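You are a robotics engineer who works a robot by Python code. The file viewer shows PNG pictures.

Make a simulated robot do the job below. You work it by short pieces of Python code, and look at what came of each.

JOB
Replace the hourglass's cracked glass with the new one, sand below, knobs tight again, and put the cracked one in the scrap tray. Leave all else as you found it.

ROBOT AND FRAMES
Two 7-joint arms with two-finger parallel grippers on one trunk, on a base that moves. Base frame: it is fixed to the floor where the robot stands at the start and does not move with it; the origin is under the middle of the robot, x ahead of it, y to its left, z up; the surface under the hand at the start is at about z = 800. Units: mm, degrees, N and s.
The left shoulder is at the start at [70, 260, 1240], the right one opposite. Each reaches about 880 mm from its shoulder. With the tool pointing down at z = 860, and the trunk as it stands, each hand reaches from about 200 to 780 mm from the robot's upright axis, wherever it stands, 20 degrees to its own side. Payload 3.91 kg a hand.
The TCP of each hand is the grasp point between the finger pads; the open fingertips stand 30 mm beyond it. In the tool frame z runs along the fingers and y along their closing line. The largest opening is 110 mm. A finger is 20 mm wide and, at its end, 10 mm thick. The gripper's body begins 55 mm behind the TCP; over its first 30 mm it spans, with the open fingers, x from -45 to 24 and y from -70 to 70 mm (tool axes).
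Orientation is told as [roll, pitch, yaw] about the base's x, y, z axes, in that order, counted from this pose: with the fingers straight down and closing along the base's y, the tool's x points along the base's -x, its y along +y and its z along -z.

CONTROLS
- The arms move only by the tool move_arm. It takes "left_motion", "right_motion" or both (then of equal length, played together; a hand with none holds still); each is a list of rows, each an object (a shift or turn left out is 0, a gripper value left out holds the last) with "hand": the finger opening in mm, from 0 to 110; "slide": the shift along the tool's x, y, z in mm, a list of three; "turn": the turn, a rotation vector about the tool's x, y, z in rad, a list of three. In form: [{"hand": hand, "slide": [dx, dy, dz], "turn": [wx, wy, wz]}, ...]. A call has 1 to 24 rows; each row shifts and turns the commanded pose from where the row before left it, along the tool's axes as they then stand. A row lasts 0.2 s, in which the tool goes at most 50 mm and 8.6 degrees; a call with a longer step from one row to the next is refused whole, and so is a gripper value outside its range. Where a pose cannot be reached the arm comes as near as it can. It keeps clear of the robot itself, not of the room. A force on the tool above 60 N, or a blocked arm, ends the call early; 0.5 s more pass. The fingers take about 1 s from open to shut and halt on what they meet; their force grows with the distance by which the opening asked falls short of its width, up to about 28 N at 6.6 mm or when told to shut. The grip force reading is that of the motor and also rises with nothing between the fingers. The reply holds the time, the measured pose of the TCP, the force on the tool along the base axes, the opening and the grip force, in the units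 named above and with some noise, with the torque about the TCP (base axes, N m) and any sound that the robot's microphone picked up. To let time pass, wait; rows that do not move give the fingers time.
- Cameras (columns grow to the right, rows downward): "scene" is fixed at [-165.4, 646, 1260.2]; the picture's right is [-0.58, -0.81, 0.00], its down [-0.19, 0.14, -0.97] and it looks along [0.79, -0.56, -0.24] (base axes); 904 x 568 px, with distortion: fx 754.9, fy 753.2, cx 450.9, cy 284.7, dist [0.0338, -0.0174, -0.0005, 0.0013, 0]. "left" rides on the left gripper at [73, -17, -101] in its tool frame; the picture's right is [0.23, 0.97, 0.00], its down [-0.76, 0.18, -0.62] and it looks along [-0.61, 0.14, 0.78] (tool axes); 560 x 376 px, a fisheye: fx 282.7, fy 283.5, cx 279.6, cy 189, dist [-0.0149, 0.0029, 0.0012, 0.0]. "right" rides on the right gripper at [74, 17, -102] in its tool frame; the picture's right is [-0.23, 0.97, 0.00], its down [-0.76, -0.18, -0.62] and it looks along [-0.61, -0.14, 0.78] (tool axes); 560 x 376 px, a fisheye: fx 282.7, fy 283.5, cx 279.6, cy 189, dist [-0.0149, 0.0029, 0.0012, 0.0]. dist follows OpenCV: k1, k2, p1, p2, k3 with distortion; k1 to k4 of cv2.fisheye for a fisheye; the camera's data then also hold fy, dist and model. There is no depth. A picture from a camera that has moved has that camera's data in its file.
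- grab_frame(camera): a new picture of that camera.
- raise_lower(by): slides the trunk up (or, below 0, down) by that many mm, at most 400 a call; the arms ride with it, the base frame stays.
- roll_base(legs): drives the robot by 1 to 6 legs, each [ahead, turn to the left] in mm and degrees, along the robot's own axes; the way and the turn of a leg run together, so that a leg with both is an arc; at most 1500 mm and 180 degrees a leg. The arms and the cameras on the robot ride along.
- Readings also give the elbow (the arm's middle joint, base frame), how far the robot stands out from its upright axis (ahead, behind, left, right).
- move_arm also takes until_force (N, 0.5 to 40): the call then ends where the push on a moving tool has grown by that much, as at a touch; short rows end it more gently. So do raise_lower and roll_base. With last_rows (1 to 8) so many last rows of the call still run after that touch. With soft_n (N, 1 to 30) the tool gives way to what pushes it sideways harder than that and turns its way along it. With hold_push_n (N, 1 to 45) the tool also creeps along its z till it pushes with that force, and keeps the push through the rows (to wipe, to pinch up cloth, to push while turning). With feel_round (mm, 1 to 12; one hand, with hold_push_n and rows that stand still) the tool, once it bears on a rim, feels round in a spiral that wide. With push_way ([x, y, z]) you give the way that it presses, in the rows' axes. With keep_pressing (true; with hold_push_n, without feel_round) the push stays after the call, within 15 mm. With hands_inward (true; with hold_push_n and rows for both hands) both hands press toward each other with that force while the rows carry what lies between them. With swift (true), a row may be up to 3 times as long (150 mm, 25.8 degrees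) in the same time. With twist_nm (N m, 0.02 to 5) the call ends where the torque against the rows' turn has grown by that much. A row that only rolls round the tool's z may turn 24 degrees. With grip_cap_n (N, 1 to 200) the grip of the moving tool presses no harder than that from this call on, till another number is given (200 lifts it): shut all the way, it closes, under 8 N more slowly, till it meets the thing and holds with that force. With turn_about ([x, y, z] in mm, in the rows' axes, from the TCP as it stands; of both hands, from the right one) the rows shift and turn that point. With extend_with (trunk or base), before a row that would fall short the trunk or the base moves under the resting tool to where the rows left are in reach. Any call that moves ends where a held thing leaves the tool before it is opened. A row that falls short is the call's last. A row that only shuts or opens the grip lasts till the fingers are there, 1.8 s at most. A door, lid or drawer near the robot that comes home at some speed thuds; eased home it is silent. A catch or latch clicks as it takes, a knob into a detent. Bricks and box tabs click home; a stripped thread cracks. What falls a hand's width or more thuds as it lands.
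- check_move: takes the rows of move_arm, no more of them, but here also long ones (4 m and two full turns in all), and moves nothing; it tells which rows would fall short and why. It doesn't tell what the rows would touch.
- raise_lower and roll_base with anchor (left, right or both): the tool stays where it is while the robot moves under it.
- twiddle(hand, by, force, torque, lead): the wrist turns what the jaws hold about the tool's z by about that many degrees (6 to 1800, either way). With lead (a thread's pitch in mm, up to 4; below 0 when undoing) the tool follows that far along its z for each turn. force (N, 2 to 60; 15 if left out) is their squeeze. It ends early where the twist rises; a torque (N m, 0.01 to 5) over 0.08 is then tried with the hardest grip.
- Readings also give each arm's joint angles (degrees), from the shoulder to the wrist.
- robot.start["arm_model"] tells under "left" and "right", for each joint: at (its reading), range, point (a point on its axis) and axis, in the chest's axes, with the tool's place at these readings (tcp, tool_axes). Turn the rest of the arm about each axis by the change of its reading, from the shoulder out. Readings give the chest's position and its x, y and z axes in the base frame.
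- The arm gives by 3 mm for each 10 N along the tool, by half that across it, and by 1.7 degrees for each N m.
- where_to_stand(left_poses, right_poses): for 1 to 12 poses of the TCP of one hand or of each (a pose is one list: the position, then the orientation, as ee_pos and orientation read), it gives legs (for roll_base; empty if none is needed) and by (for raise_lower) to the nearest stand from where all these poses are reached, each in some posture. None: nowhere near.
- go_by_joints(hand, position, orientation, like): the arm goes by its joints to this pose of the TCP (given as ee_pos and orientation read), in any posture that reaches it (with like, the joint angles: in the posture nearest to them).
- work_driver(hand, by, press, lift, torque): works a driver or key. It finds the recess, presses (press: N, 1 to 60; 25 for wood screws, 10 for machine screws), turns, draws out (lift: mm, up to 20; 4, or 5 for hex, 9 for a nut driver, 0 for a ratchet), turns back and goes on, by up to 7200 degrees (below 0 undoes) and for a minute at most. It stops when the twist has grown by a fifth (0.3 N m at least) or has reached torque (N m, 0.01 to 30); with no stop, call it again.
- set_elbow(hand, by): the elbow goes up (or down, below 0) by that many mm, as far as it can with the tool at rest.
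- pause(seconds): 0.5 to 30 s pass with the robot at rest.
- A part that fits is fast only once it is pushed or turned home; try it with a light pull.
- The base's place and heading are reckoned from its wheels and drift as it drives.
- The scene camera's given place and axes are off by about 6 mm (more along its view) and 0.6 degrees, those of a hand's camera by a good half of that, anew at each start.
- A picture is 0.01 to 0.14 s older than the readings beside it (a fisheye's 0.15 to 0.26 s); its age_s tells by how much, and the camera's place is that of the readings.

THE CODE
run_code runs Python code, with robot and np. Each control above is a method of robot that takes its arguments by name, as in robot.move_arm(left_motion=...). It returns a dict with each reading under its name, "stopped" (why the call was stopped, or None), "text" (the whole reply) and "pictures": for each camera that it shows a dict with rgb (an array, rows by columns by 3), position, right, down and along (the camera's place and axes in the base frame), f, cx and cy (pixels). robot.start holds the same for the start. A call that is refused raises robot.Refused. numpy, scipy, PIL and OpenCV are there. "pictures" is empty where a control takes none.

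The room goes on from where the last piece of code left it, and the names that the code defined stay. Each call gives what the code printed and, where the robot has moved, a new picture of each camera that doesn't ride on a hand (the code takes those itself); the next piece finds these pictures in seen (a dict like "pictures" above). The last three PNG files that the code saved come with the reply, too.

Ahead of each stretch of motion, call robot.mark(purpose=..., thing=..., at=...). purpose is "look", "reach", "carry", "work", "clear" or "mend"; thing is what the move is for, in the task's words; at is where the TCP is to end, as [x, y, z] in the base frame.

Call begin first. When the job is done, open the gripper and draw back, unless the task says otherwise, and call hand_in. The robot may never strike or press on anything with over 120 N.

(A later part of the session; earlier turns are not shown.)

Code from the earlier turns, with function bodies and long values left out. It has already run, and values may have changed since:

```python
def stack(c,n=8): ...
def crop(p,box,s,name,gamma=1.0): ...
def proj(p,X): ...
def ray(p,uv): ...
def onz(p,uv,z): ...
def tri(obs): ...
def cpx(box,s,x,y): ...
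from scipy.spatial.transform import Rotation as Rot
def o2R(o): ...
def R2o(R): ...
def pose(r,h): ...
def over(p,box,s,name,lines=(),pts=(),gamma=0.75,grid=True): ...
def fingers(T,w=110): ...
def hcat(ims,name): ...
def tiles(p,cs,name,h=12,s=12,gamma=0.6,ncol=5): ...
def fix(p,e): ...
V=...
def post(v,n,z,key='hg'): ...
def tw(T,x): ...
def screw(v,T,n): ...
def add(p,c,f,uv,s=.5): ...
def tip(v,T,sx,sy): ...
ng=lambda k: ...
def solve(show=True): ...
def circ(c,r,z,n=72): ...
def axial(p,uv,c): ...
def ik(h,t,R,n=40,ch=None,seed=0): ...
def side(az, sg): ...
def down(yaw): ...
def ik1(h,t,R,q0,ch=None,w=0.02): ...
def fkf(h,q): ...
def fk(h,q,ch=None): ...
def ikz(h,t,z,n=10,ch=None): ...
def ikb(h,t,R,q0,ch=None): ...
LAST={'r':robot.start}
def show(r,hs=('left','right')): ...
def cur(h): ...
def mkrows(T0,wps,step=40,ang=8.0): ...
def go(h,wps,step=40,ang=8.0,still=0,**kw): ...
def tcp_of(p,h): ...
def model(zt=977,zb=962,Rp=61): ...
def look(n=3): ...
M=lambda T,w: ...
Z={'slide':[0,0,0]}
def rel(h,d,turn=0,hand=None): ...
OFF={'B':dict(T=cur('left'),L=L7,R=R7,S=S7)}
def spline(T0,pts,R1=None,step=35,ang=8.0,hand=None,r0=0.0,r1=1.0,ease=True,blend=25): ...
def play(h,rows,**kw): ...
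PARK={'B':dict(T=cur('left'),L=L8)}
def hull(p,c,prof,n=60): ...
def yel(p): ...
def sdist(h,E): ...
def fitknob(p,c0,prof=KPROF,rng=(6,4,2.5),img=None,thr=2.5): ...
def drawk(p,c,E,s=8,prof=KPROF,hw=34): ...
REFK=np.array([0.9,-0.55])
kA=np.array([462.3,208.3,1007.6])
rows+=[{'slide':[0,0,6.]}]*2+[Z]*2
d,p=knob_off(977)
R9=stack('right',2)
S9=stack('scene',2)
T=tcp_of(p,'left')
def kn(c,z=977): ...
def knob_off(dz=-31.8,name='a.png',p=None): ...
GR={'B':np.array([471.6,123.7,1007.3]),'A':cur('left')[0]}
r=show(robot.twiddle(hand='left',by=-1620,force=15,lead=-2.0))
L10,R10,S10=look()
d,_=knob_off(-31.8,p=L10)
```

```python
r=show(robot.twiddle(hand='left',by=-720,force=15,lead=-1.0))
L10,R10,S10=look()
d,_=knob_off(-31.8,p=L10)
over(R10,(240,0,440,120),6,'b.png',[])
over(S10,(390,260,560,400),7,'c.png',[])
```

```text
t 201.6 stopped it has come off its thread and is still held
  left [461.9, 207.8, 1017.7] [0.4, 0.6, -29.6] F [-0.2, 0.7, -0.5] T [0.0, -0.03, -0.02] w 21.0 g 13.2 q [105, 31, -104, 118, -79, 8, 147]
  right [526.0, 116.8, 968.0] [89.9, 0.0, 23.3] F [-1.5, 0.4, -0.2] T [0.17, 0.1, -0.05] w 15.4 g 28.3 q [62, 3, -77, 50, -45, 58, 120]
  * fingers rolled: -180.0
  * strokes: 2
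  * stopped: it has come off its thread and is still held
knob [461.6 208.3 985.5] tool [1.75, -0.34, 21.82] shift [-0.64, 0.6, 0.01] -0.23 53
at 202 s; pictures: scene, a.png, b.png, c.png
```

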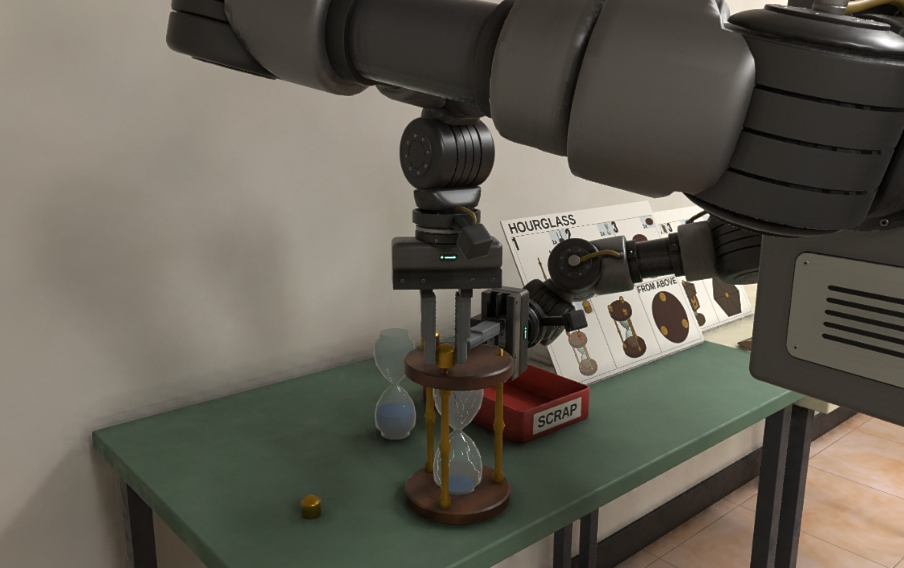

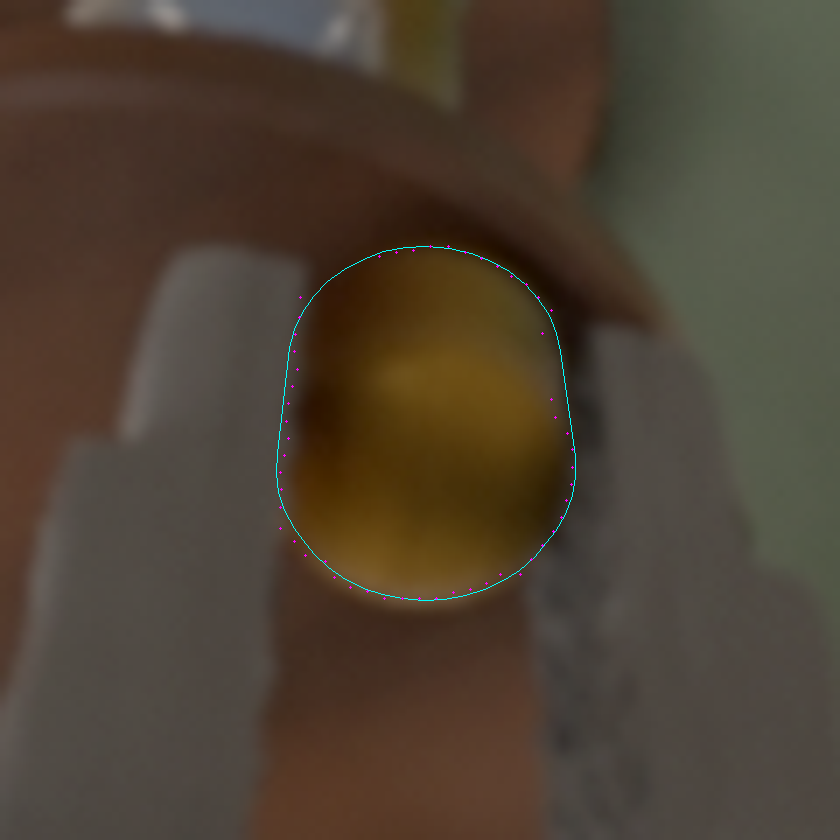

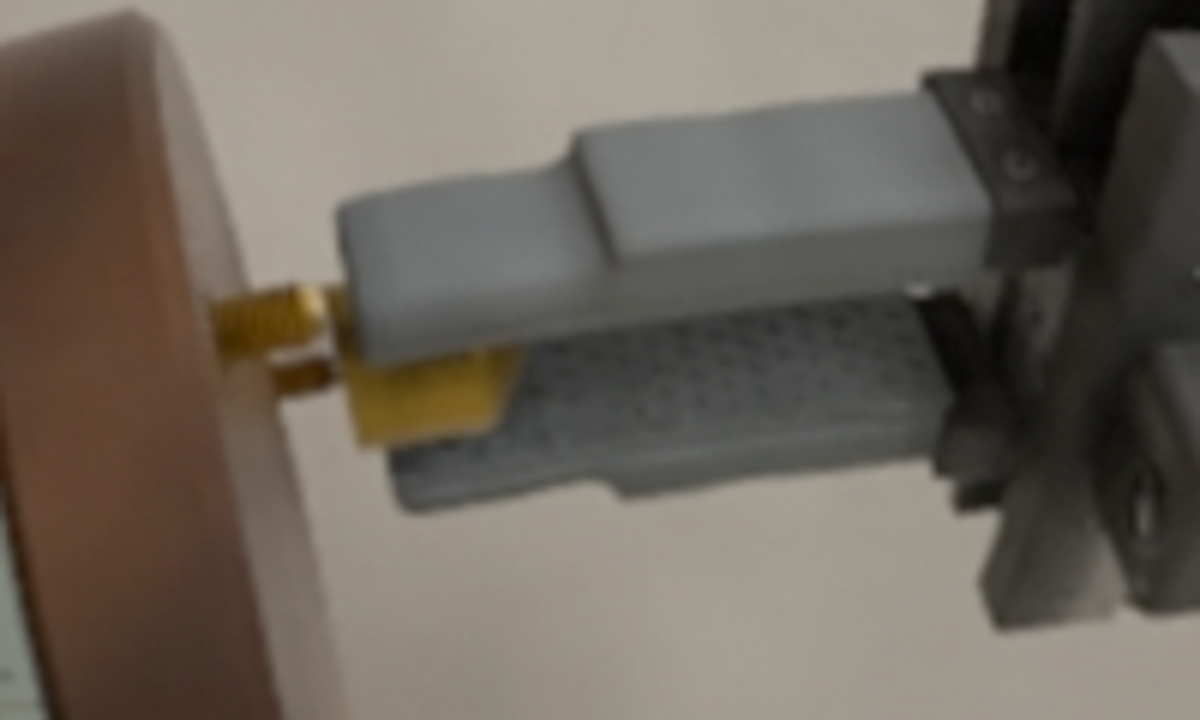

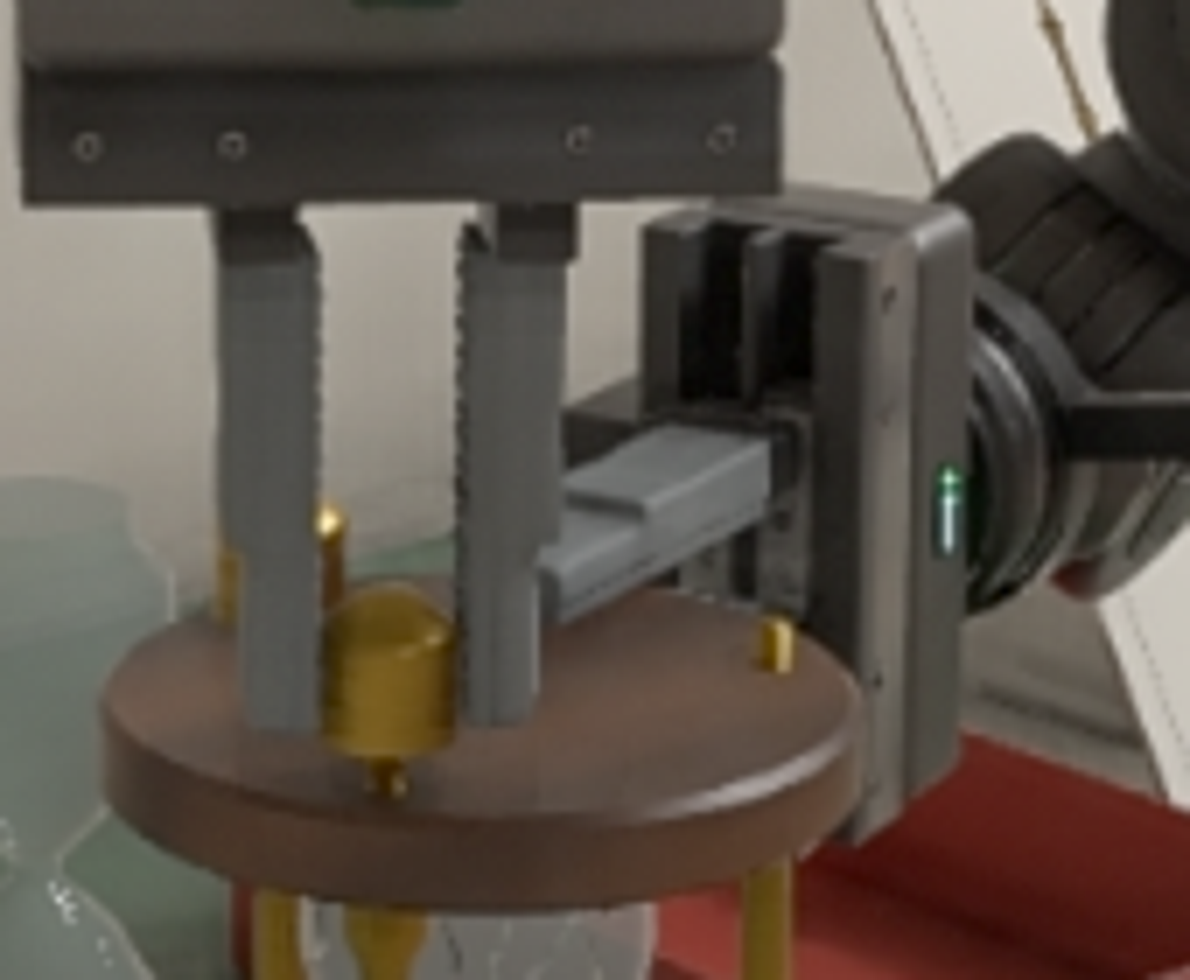

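```python
OFF['A']=dict(T=cur('left'),L=L10,R=R10,S=S10)
def park(n,pk):
    t,R=cur('left')
    robot.mark(purpose='carry',thing='knob',at=[pk[0],pk[1],834])
    rows=spline((t,R),[[t[0],t[1],1055],[pk[0],pk[1],1055],[pk[0],pk[1],843]],down(-90),step=42,r0=.12,r1=.62,blend=[22,55])
    r=play('left',rows)
    if r['stopped']:return
    r=show(robot.move_arm(left_motion=[{'slide':[0,0,3.]}]+[{'slide':[0,0,1.5]}]*8,until_force=2.5),['left'])
    p=stack('left',2);PARK[n]=dict(T=cur('left'),L=p);knob_off(p=p)
park('A',[507,325])
```

```text
t 205.2 stopped None
  left [506.2, 324.9, 842.6] [0.0, 0.0, -89.8] F [-0.2, 0.2, -1.8] T [-0.01, 0.0, -0.01] w 20.7 g 27.3 q [93, 39, -124, 98, -58, -2, 58]
  right [526.0, 116.8, 968.0] [89.9, 0.0, 23.2] F [-0.3, -1.6, 0.3] T [0.03, 0.03, 0.18] w 15.4 g 28.4 q [63, 4, -76, 51, -46, 56, 120]
  * left joints allow a turn about the tool's z of: [230.0, -120.0]
t 207.2 stopped stopped in row 7 (left hand): the force on the tool changed by as much as was asked; the commanded pose now lies on the row's line, as far along as the tool got
  left [506.4, 325.4, 832.6] [-0.1, -0.1, -89.8] F [0.0, -0.9, 0.8] T [0.02, 0.0, -0.01] w 20.7 g 27.4 q [92, 38, -124, 97, -57, -2, 57]
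  * left joints allow a turn about the tool's z of: [230.0, -120.0]
  * stopped in row 7 (left hand): the force on the tool changed by as much as was asked; the commanded pose now lies on the row's line, as far along as the tool got
knob [505.9 324.6 801.3] tool [1.45, -0.44, 21.8] shift [0.11, 0.55, -0.0] -0.55 52
at 207 s; pictures: scene, a.png
```

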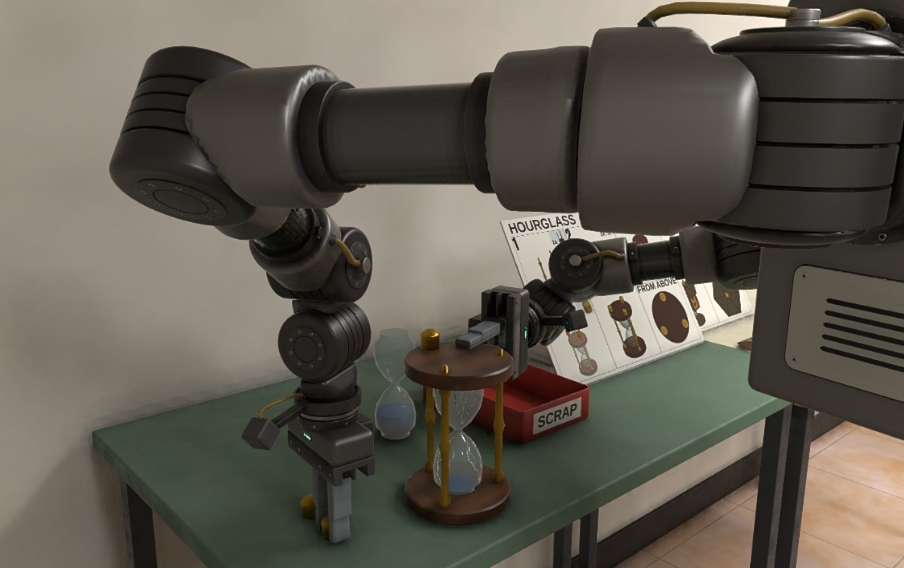

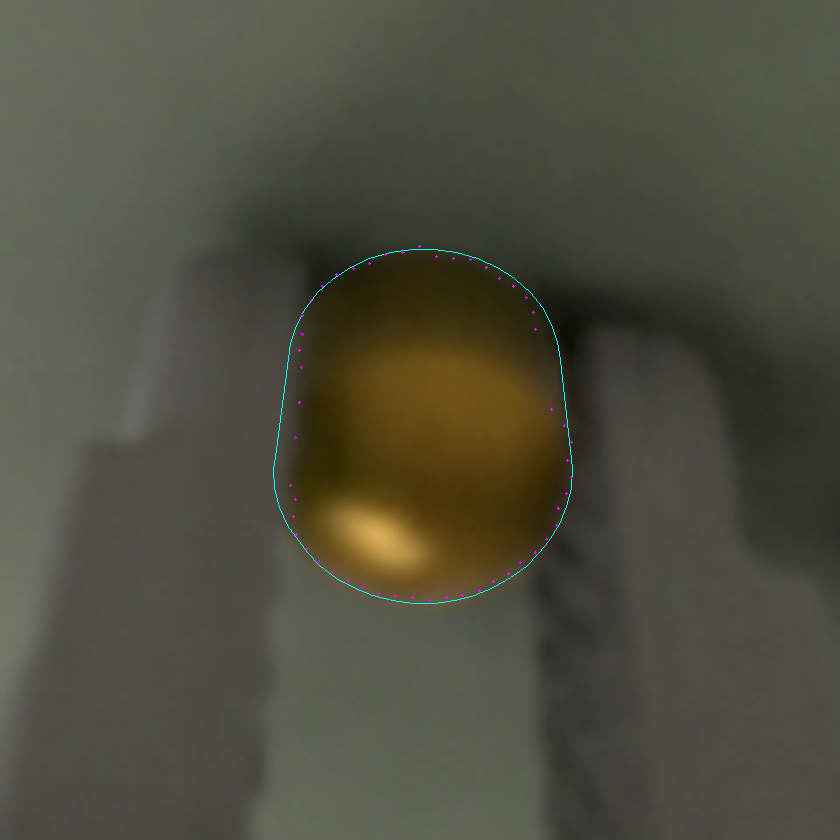

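```python
t,R=cur('left');kC=np.array([539.3,175.3,1008.0])
robot.mark(purpose='clear',thing='knob',at=[t[0],t[1],900])
r=show(robot.move_arm(left_motion=[{'hand':34}]),['left'])
t,R=cur('left')
rows=spline((t,R),[[t[0],t[1],1060],[kC[0],kC[1],1060],kC+[0,0,26]],np.array([0,0,np.radians(166)]),step=45,ang=8.4,r0=.12,r1=1,blend=[55,20])
X=t.copy();Rr=R.copy()
for w in rows:
    X=X+Rr@np.array(w['slide']);Rr=Rr@Rot.from_rotvec(w.get('turn',[0,0,0])).as_matrix();print(X,R2o(Rr)[2].round(),end='; ')
print(len(rows))
robot.mark(purpose='reach',thing='knob',at=kC.tolist())
r=play('left',rows)
d,p=knob_off(-31.8-(cur('left')[0][2]-1008.3))
```

```text
t 208.0 stopped None
  left [506.4, 325.5, 832.4] [-0.1, -0.1, -89.8] F [0.1, 0.0, -0.2] T [0.0, -0.01, 0.02] w 34.3 g 0.0 q [92, 38, -124, 97, -57, -2, 57]
  * left joints allow a turn about the tool's z of: [230.0, -120.0]
[506.4 325.5 839.3] -90.0; [506.4 325.5 848.5] -90.0; [506.4 325.5 859.9] -92.0; [506.4 325.5 873.4] -100.0; [506.4 325.5 888.9] -108.0; [506.4 325.5 906.1] -116.0; [506.4 325.5 924.9] -125.0; [506.4 325.5 945. ] -133.0; [506.4 325.5 966.2] -141.0; [506.4 325.5 988.2] -149.0; [ 506.5  325.2 1010.6] -157.0; [ 507.4  320.7 1032.6] -166.0; [ 510.3  307.5 1050. ] -174.0; [ 514.6  287.9 1058.4] 178.0; [ 519.1  267.3 1060. ] 170.0; [ 523.4  247.7 1060. ] 162.0; [ 527.5  229.3 1060. ] 153.0; [ 531.2  212.4 1060. ] 145.0; [ 534.5  197.3 1060. ] 137.0; [ 537.3  184.4 1057.9] 129.0; [ 538.9  177.  1049.9] 121.0; [ 539.3  175.3 1040.9] 112.0; [ 539.3  175.3 1034. ] 104.0; 23
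t 213.1 stopped None
  left [539.8, 174.0, 1034.7] [0.1, -0.1, 104.1] F [-0.7, -0.2, 0.7] T [0.01, 0.06, -0.03] w 34.3 g 0.0 q [118, 18, -126, 100, -59, 22, -86]
  right [526.0, 116.7, 968.0] [89.9, 0.0, 23.2] F [-1.1, 1.0, 0.0] T [0.03, 0.03, 0.03] w 15.4 g 27.8 q [63, 4, -76, 51, -46, 56, 120]
  * left joints allow a turn about the tool's z of: [90.0, -260.0]
knob [538.6 175.  975.9] tool [-0.8, 0.46, 48.2] shift [-1.39, 1.4, 0.01] -0.38 45
at 213 s; pictures: scene, a.png
```

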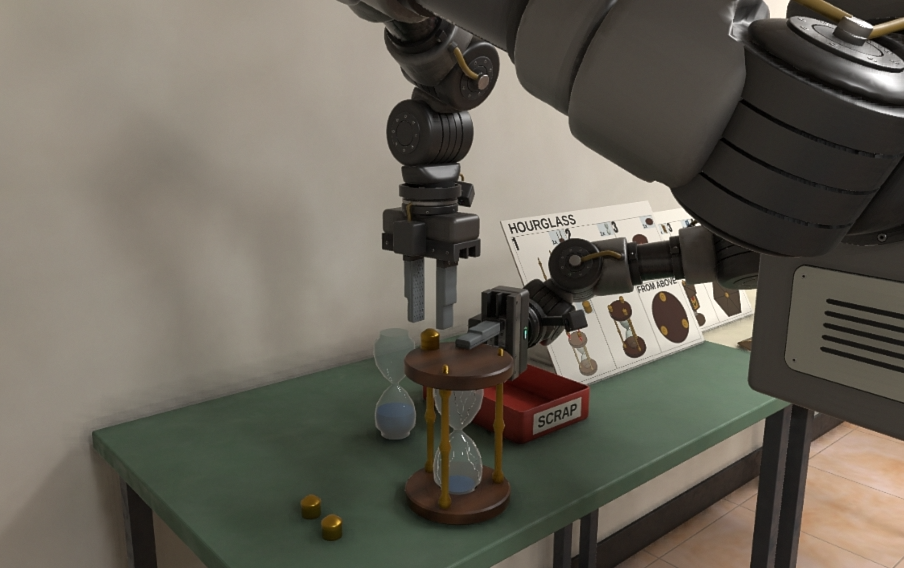

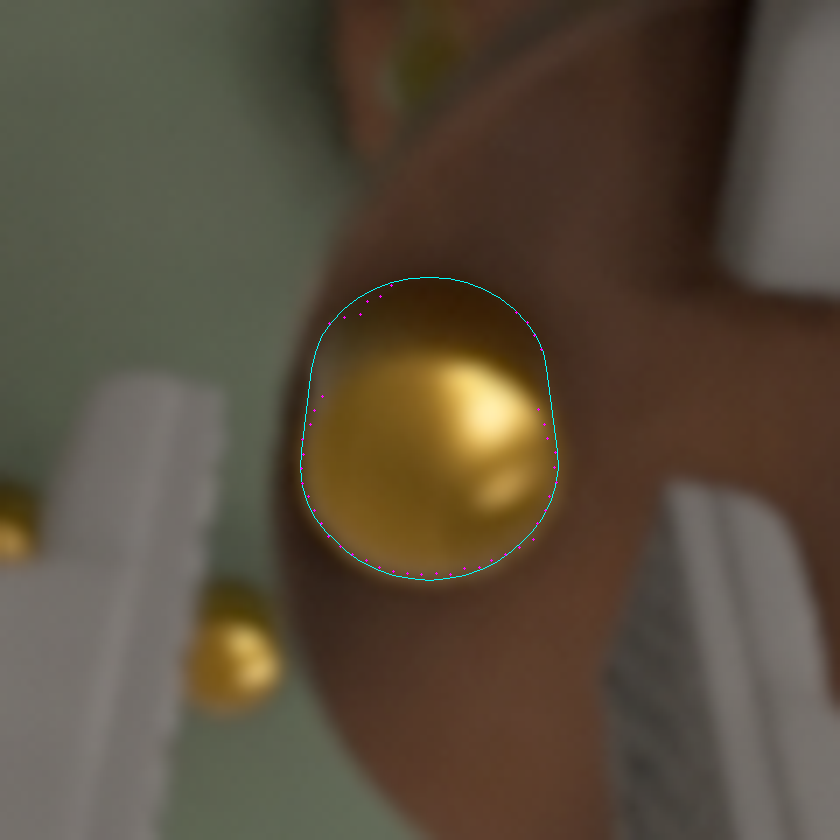

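```python
t,R=cur('left')
tg=t+d;tg[2]=1008.0
rows=mkrows((t,R),[(tg+[0,0,8],down(88),33,10),(tg,down(80),32,8)],ang=8.4)+[Z]*2
r=play('left',rows)
d,p=knob_off(-31.8+(1008.3-cur('left')[0][2]))
R11=stack('right',2);S11=stack('scene',2)
over(R11,(300,100,440,220),7,'b.png',[])
over(S11,(390,300,500,380),9,'c.png',[])
```

```text
t 214.3 stopped None
  left [537.7, 176.0, 1007.9] [0.0, 0.0, 79.7] F [0.3, -0.1, 0.6] T [0.03, 0.0, -0.03] w 32.9 g 0.1 q [116, 17, -128, 100, -56, 19, -110]
  right [526.0, 116.7, 968.0] [89.9, 0.0, 23.2] F [-0.9, -0.3, 0.3] T [-0.11, 0.01, 0.1] w 15.4 g 27.9 q [63, 4, -76, 51, -46, 56, 120]
  * left joints allow a turn about the tool's z of: [70.0, -290.0]
knob [537.9 174.5 976. ] tool [1.84, -1.68, 21.4] shift [0.94, -1.12, -0.0] -0.11 38
at 214 s; pictures: scene, a.png, b.png, c.png
```

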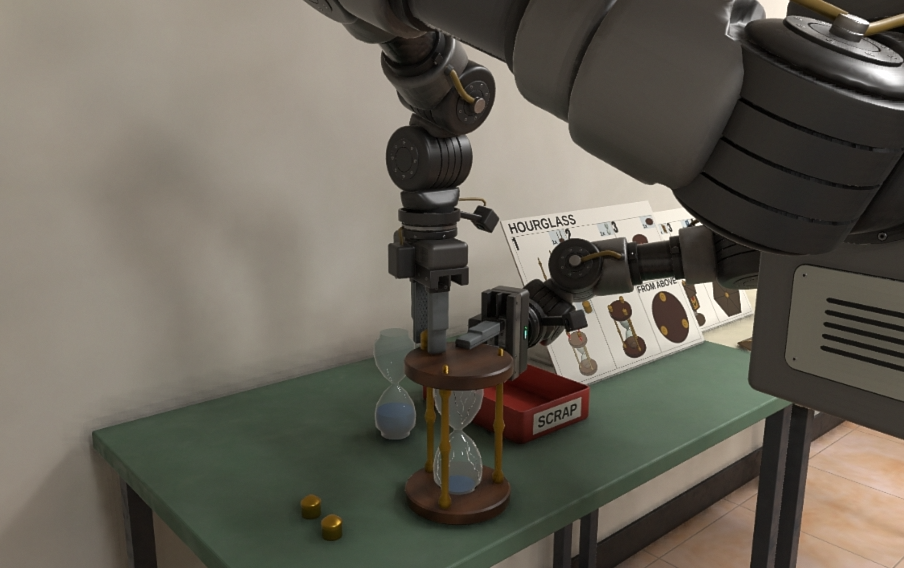

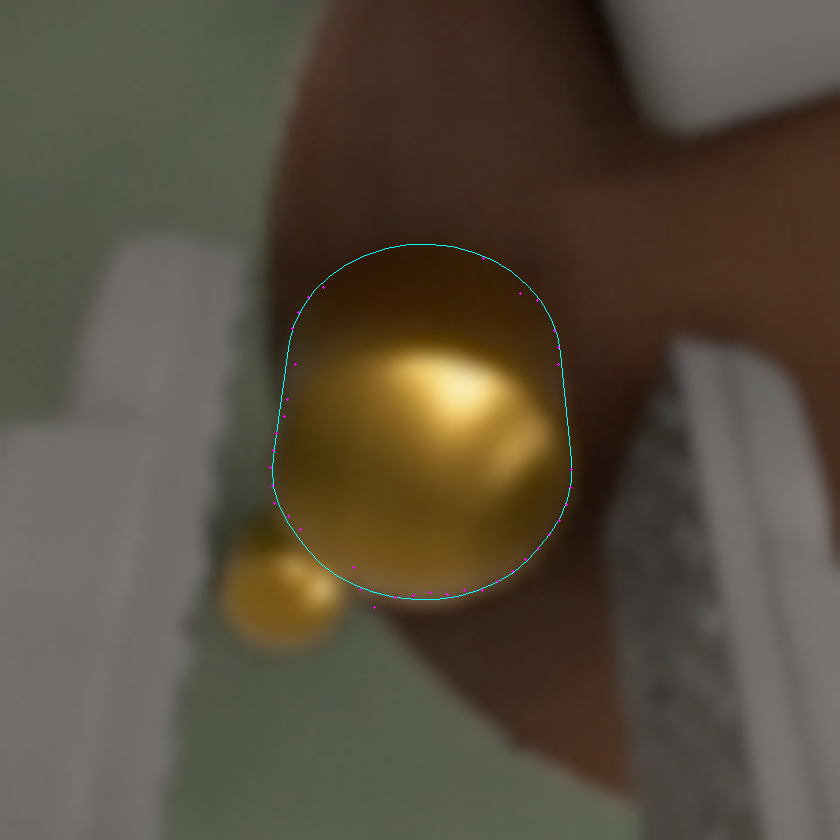

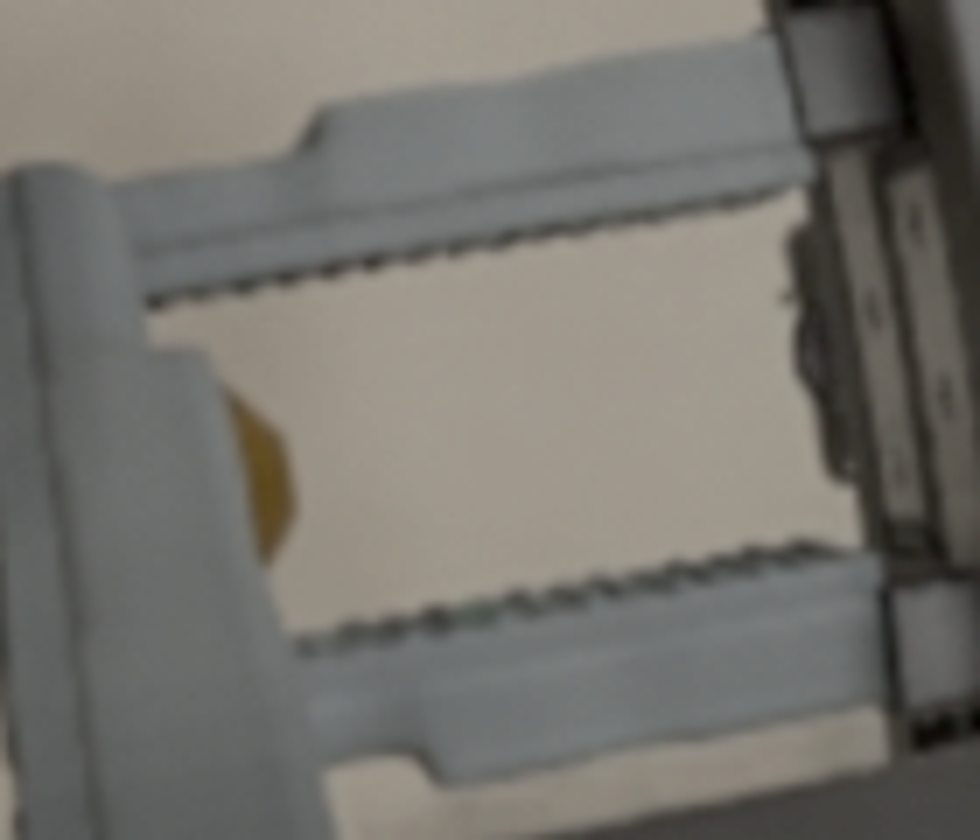

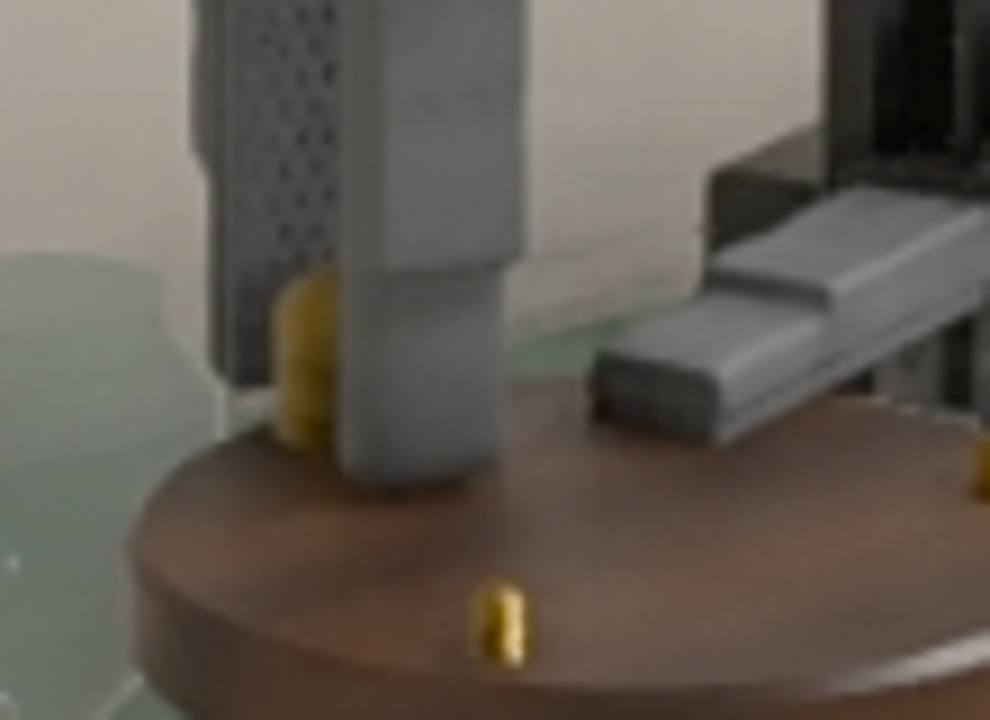

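```python
robot.mark(purpose='work',thing='knob',at=(cur('left')[0]+d+[0,0,10]).tolist())
r=show(robot.move_arm(left_motion=[rel('left',d*0.9,0,29.5),Z]),['left'])
GR['C']=cur('left')[0]
r=show(robot.twiddle(hand='left',by=-1440,force=15,lead=-1.0))
if r['stopped'] is None:
    d,_=knob_off(-31.8)
L12,R12,S12=look(2)
d,_=knob_off(-31.8,p=L12)
over(R12,(300,100,440,220),7,'b.png',[])
over(S12,(390,300,500,380),9,'c.png',[])
```

```text
t 214.8 stopped None
  left [539.9, 176.4, 1007.2] [0.0, 0.0, 79.8] F [0.3, 0.0, 0.8] T [-0.06, -0.01, 0.0] w 29.7 g 0.0 q [116, 17, -128, 100, -56, 19, -110]
  * left joints allow a turn about the tool's z of: [70.0, -290.0]
t 275.8 stopped None
  left [540.6, 175.9, 1011.8] [0.5, 0.7, -10.2] F [0.0, 0.9, 0.6] T [-0.04, 0.02, 0.0] w 34.4 g 0.1 q [100, 23, -100, 95, -84, 9, 152]
  right [526.4, 116.8, 968.0] [89.9, 0.0, 23.0] F [0.9, 1.4, 1.1] T [0.02, 0.07, -0.02] w 15.4 g 27.8 q [62, 4, -76, 51, -46, 56, 120]
  * fingers rolled: -990.0
  * strokes: 6
knob [539.8 174.9 977.8] tool [0.03, -0.91, 21.79] shift [0.79, -0.51, -0.02] 0.07 37
knob [539.8 174.9 977.8] tool [0.06, -0.95, 21.79] shift [0.75, -0.54, -0.02] 0.12 37
at 276 s; pictures: scene, a.png, b.png, c.png
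```

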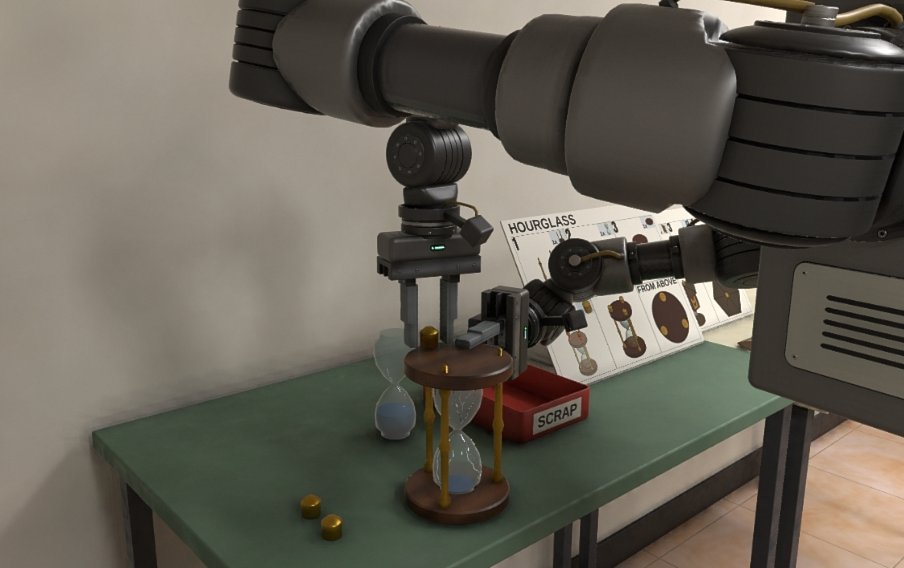

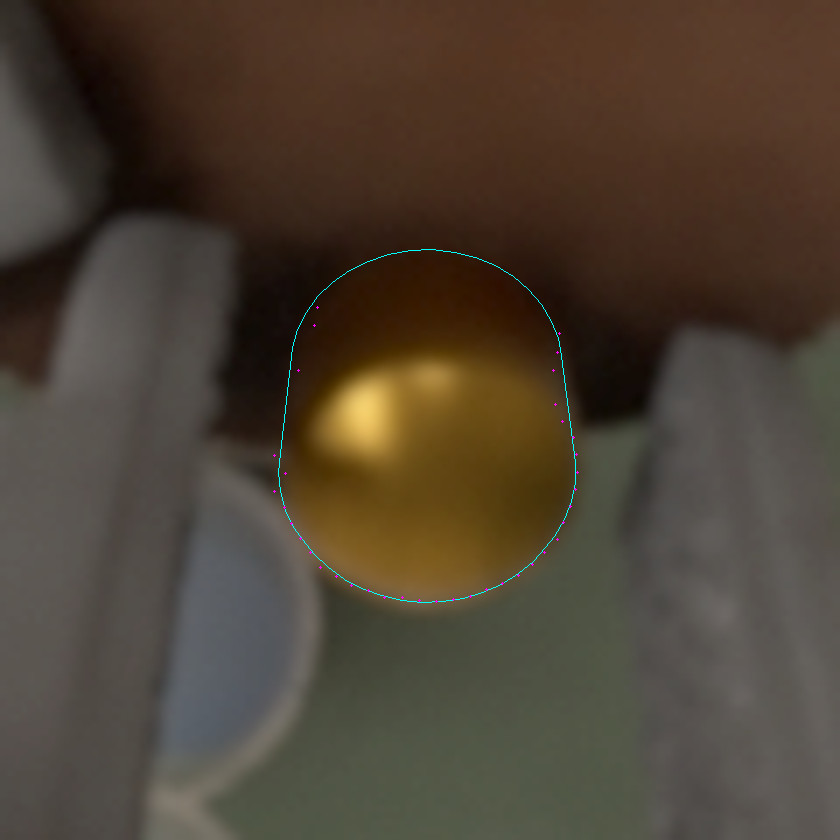

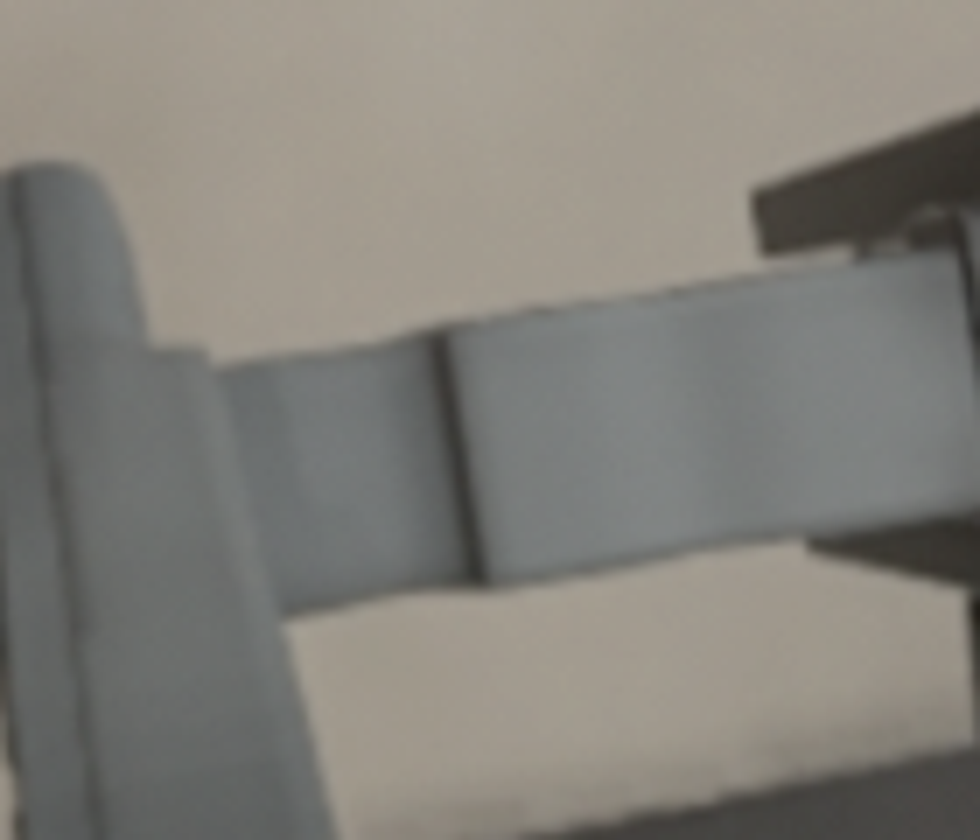

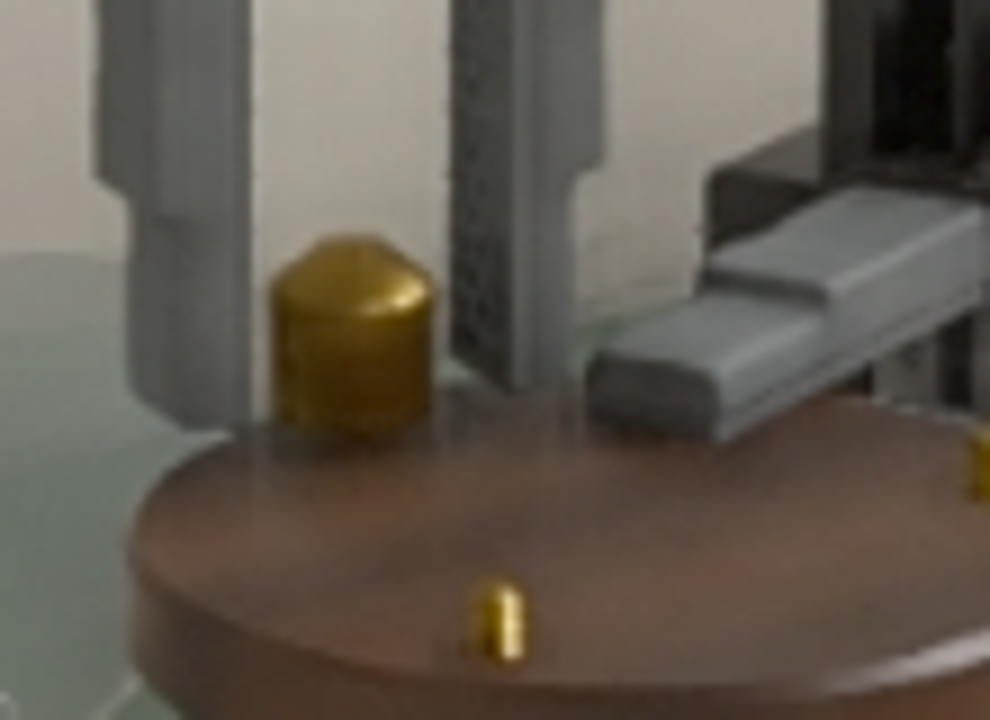

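```python
r=show(robot.twiddle(hand='left',by=-720,force=15,lead=-1.0))
L12,R12,S12=look(2)
d,_=knob_off(-31.8,p=L12,name='b.png')
over(S12,(390,300,500,380),9,'c.png',[])
if r['stopped'] and 'come off' in r['stopped']:
    OFF['C']=dict(T=cur('left'),L=L12,R=R12,S=S12)
    park('C',[455,325])
```

```text
t 312.7 stopped it has come off its thread and is still held
  left [541.9, 175.8, 1017.1] [0.2, 1.2, -9.9] F [0.1, -0.1, -0.8] T [-0.01, -0.01, 0.0] w 21.6 g 13.9 q [104, 22, -106, 95, -79, 13, 153]
  right [526.6, 116.8, 968.0] [89.9, 0.0, 23.0] F [1.0, 1.3, 1.5] T [0.08, 0.15, 0.02] w 15.4 g 27.8 q [63, 4, -75, 51, -46, 56, 120]
  * fingers rolled: -361.0
  * strokes: 5
  * stopped: it has come off its thread and is still held
knob [541.3 174.5 984. ] tool [1.1, -0.28, 21.82] shift [-0.15, 0.3, 0.0] -0.31 46
t 317.3 stopped None
  left [455.1, 325.5, 843.8] [0.1, -0.2, -89.8] F [0.6, 0.4, -1.0] T [-0.01, 0.03, -0.01] w 21.0 g 26.8 q [91, 44, -122, 109, -59, -9, 62]
  right [526.5, 116.7, 968.0] [89.9, 0.0, 23.0] F [1.3, -0.5, 1.2] T [0.13, 0.1, -0.01] w 15.4 g 28.1 q [62, 3, -76, 51, -46, 57, 120]
  * left joints allow a turn about the tool's z of: [240.0, -110.0]
t 319.3 stopped stopped in row 7 (left hand): the force on the tool changed by as much as was asked; the commanded pose now lies on the row's line, as far along as the tool got
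  left [455.6, 324.2, 833.2] [0.1, -0.2, -89.8] F [-0.6, 0.1, 0.6] T [-0.01, -0.03, 0.02] w 21.0 g 27.6 q [90, 43, -122, 108, -58, -10, 62]
  * left joints allow a turn about the tool's z of: [240.0, -110.0]
  * stopped in row 7 (left hand): the force on the tool changed by as much as was asked; the commanded pose now lies on the row's line, as far along as the tool got
knob [454.1 323.3 801.5] tool [1.0, -0.33, 21.79] shift [0.22, 0.1, 0.0] -0.65 55
at 319 s; pictures: scene, b.png, c.png, a.png
```

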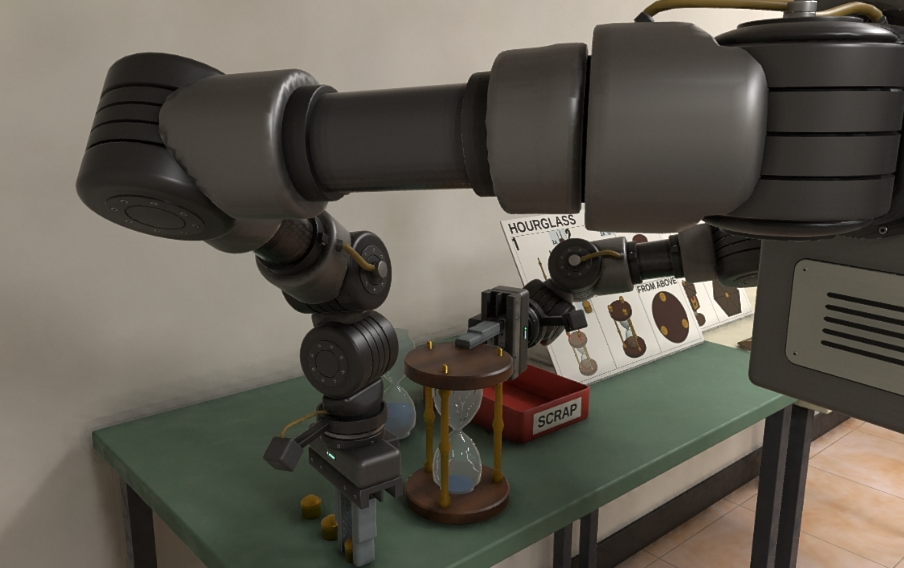

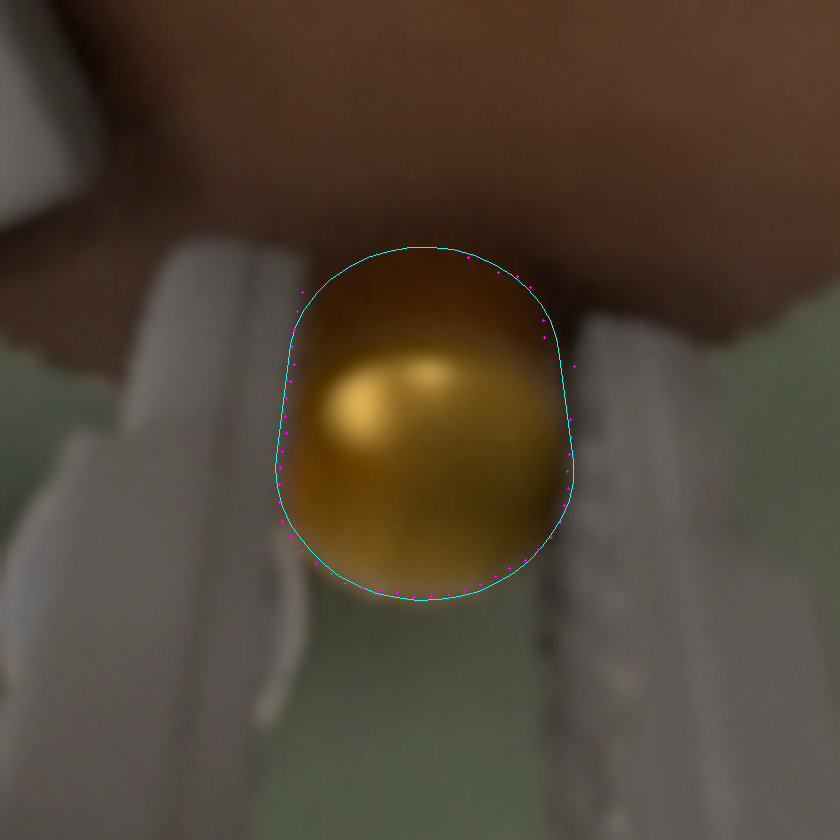

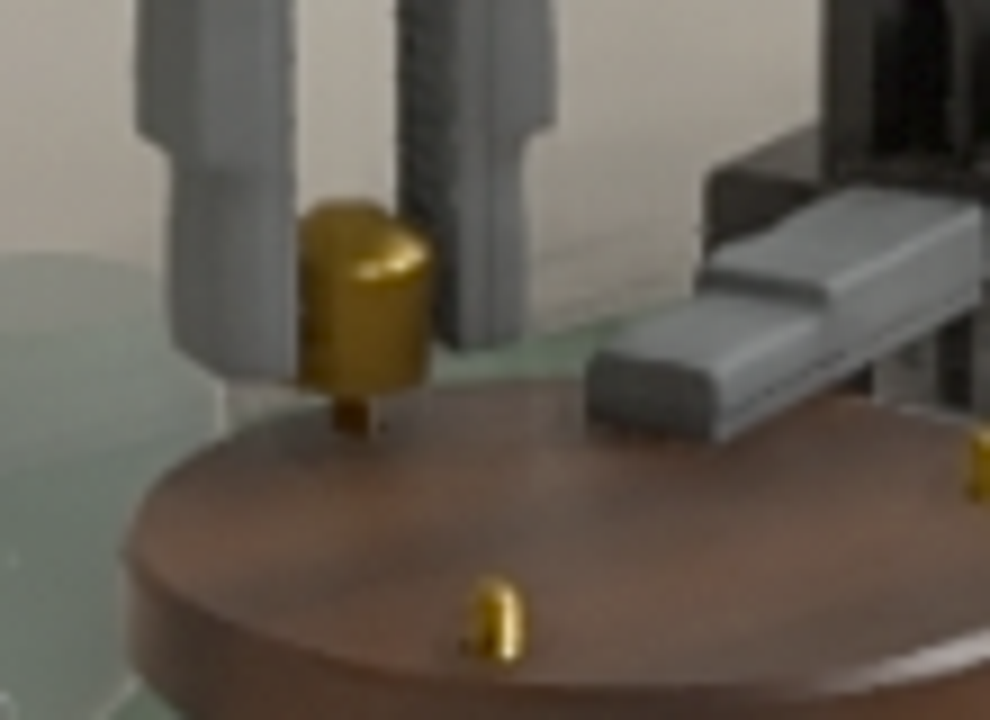

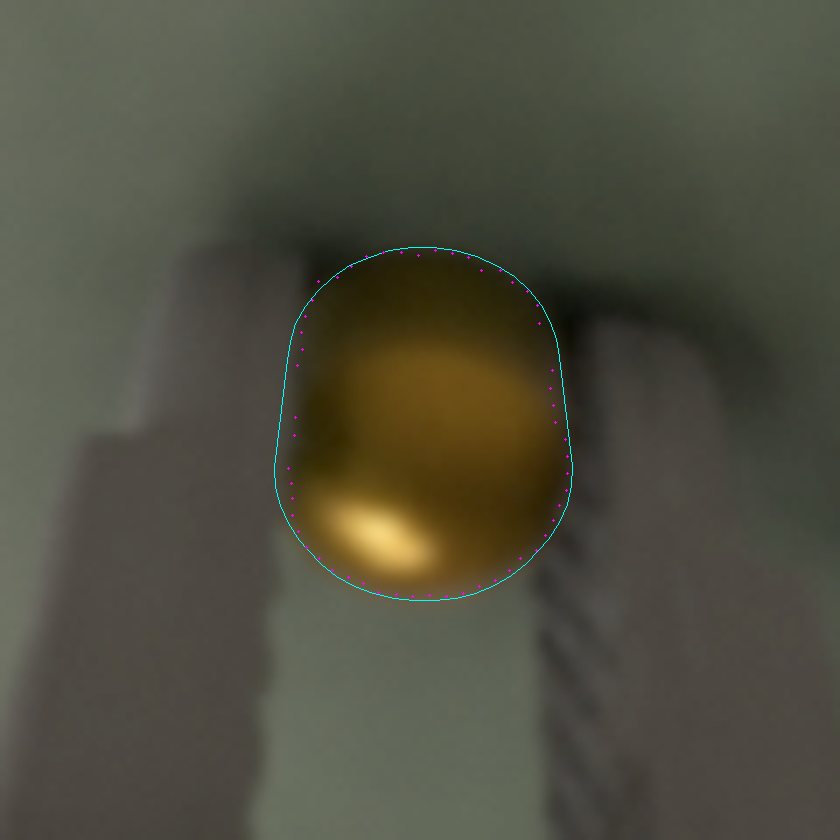

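```python
t,R=cur('left');YG=-113.7
robot.mark(purpose='clear',thing='knob',at=[465,312,1060])
r=robot.move_arm(left_motion=[{'hand':34}]);LAST['r']=r
rows=spline((t,R),[[t[0],t[1],1000],[465,305,1060]],down(YG),step=45,r0=.4,r1=1,hand=lambda u:34 if u<.3 else 70,blend=40)+[Z]
r=play('left',rows)
L13,R13,S13=look(4);SEAT=dict(T=cur('right'),r=r,L=L13,R=R13,S=S13)
robot.mark(purpose='carry',thing="hourglass's top plate",at=(cur('right')[0]+[0,0,38]).tolist())
r=show(robot.move_arm(right_motion=[{'slide':[0,2.,0]}]*5+[Z]*3,until_force=7),['right'])
L14,R14,S14=look(3)
hcat([over(R13,(40,0,400,240),2.5,None),over(R14,(40,0,400,240),2.5,None)],'a.png')
hcat([over(S13,(390,320,530,535),5,None),over(S14,(390,320,530,535),5,None)],'b.png')
crop(L14,(0,0,560,376),2.5,'c.png',.7)
```

```text
t 321.9 stopped None
  left [463.5, 303.8, 1062.0] [0.2, 0.2, -113.9] F [0.8, -0.2, 0.3] T [-0.02, -0.01, 0.02] w 70.1 g 0.0 q [121, 43, -118, 119, -74, 16, 49]
  right [526.5, 116.6, 968.0] [89.9, 0.0, 23.2] F [0.8, 0.7, 1.0] T [0.07, 0.1, -0.1] w 15.4 g 27.8 q [62, 4, -76, 51, -46, 56, 120]
  * left joints allow a turn about the tool's z of: [220.0, -120.0]
t 323.6 stopped None
  right [526.1, 118.2, 978.8] [89.7, -0.1, 23.1] F [-0.8, 0.7, -1.7] T [-0.06, -0.06, 0.05] w 15.4 g 28.8 q [63, 4, -74, 53, -47, 55, 121]
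  * right joints allow a turn about the tool's z of: [90.0, -360.0]
at 324 s; pictures: scene, a.png, b.png, c.png
```

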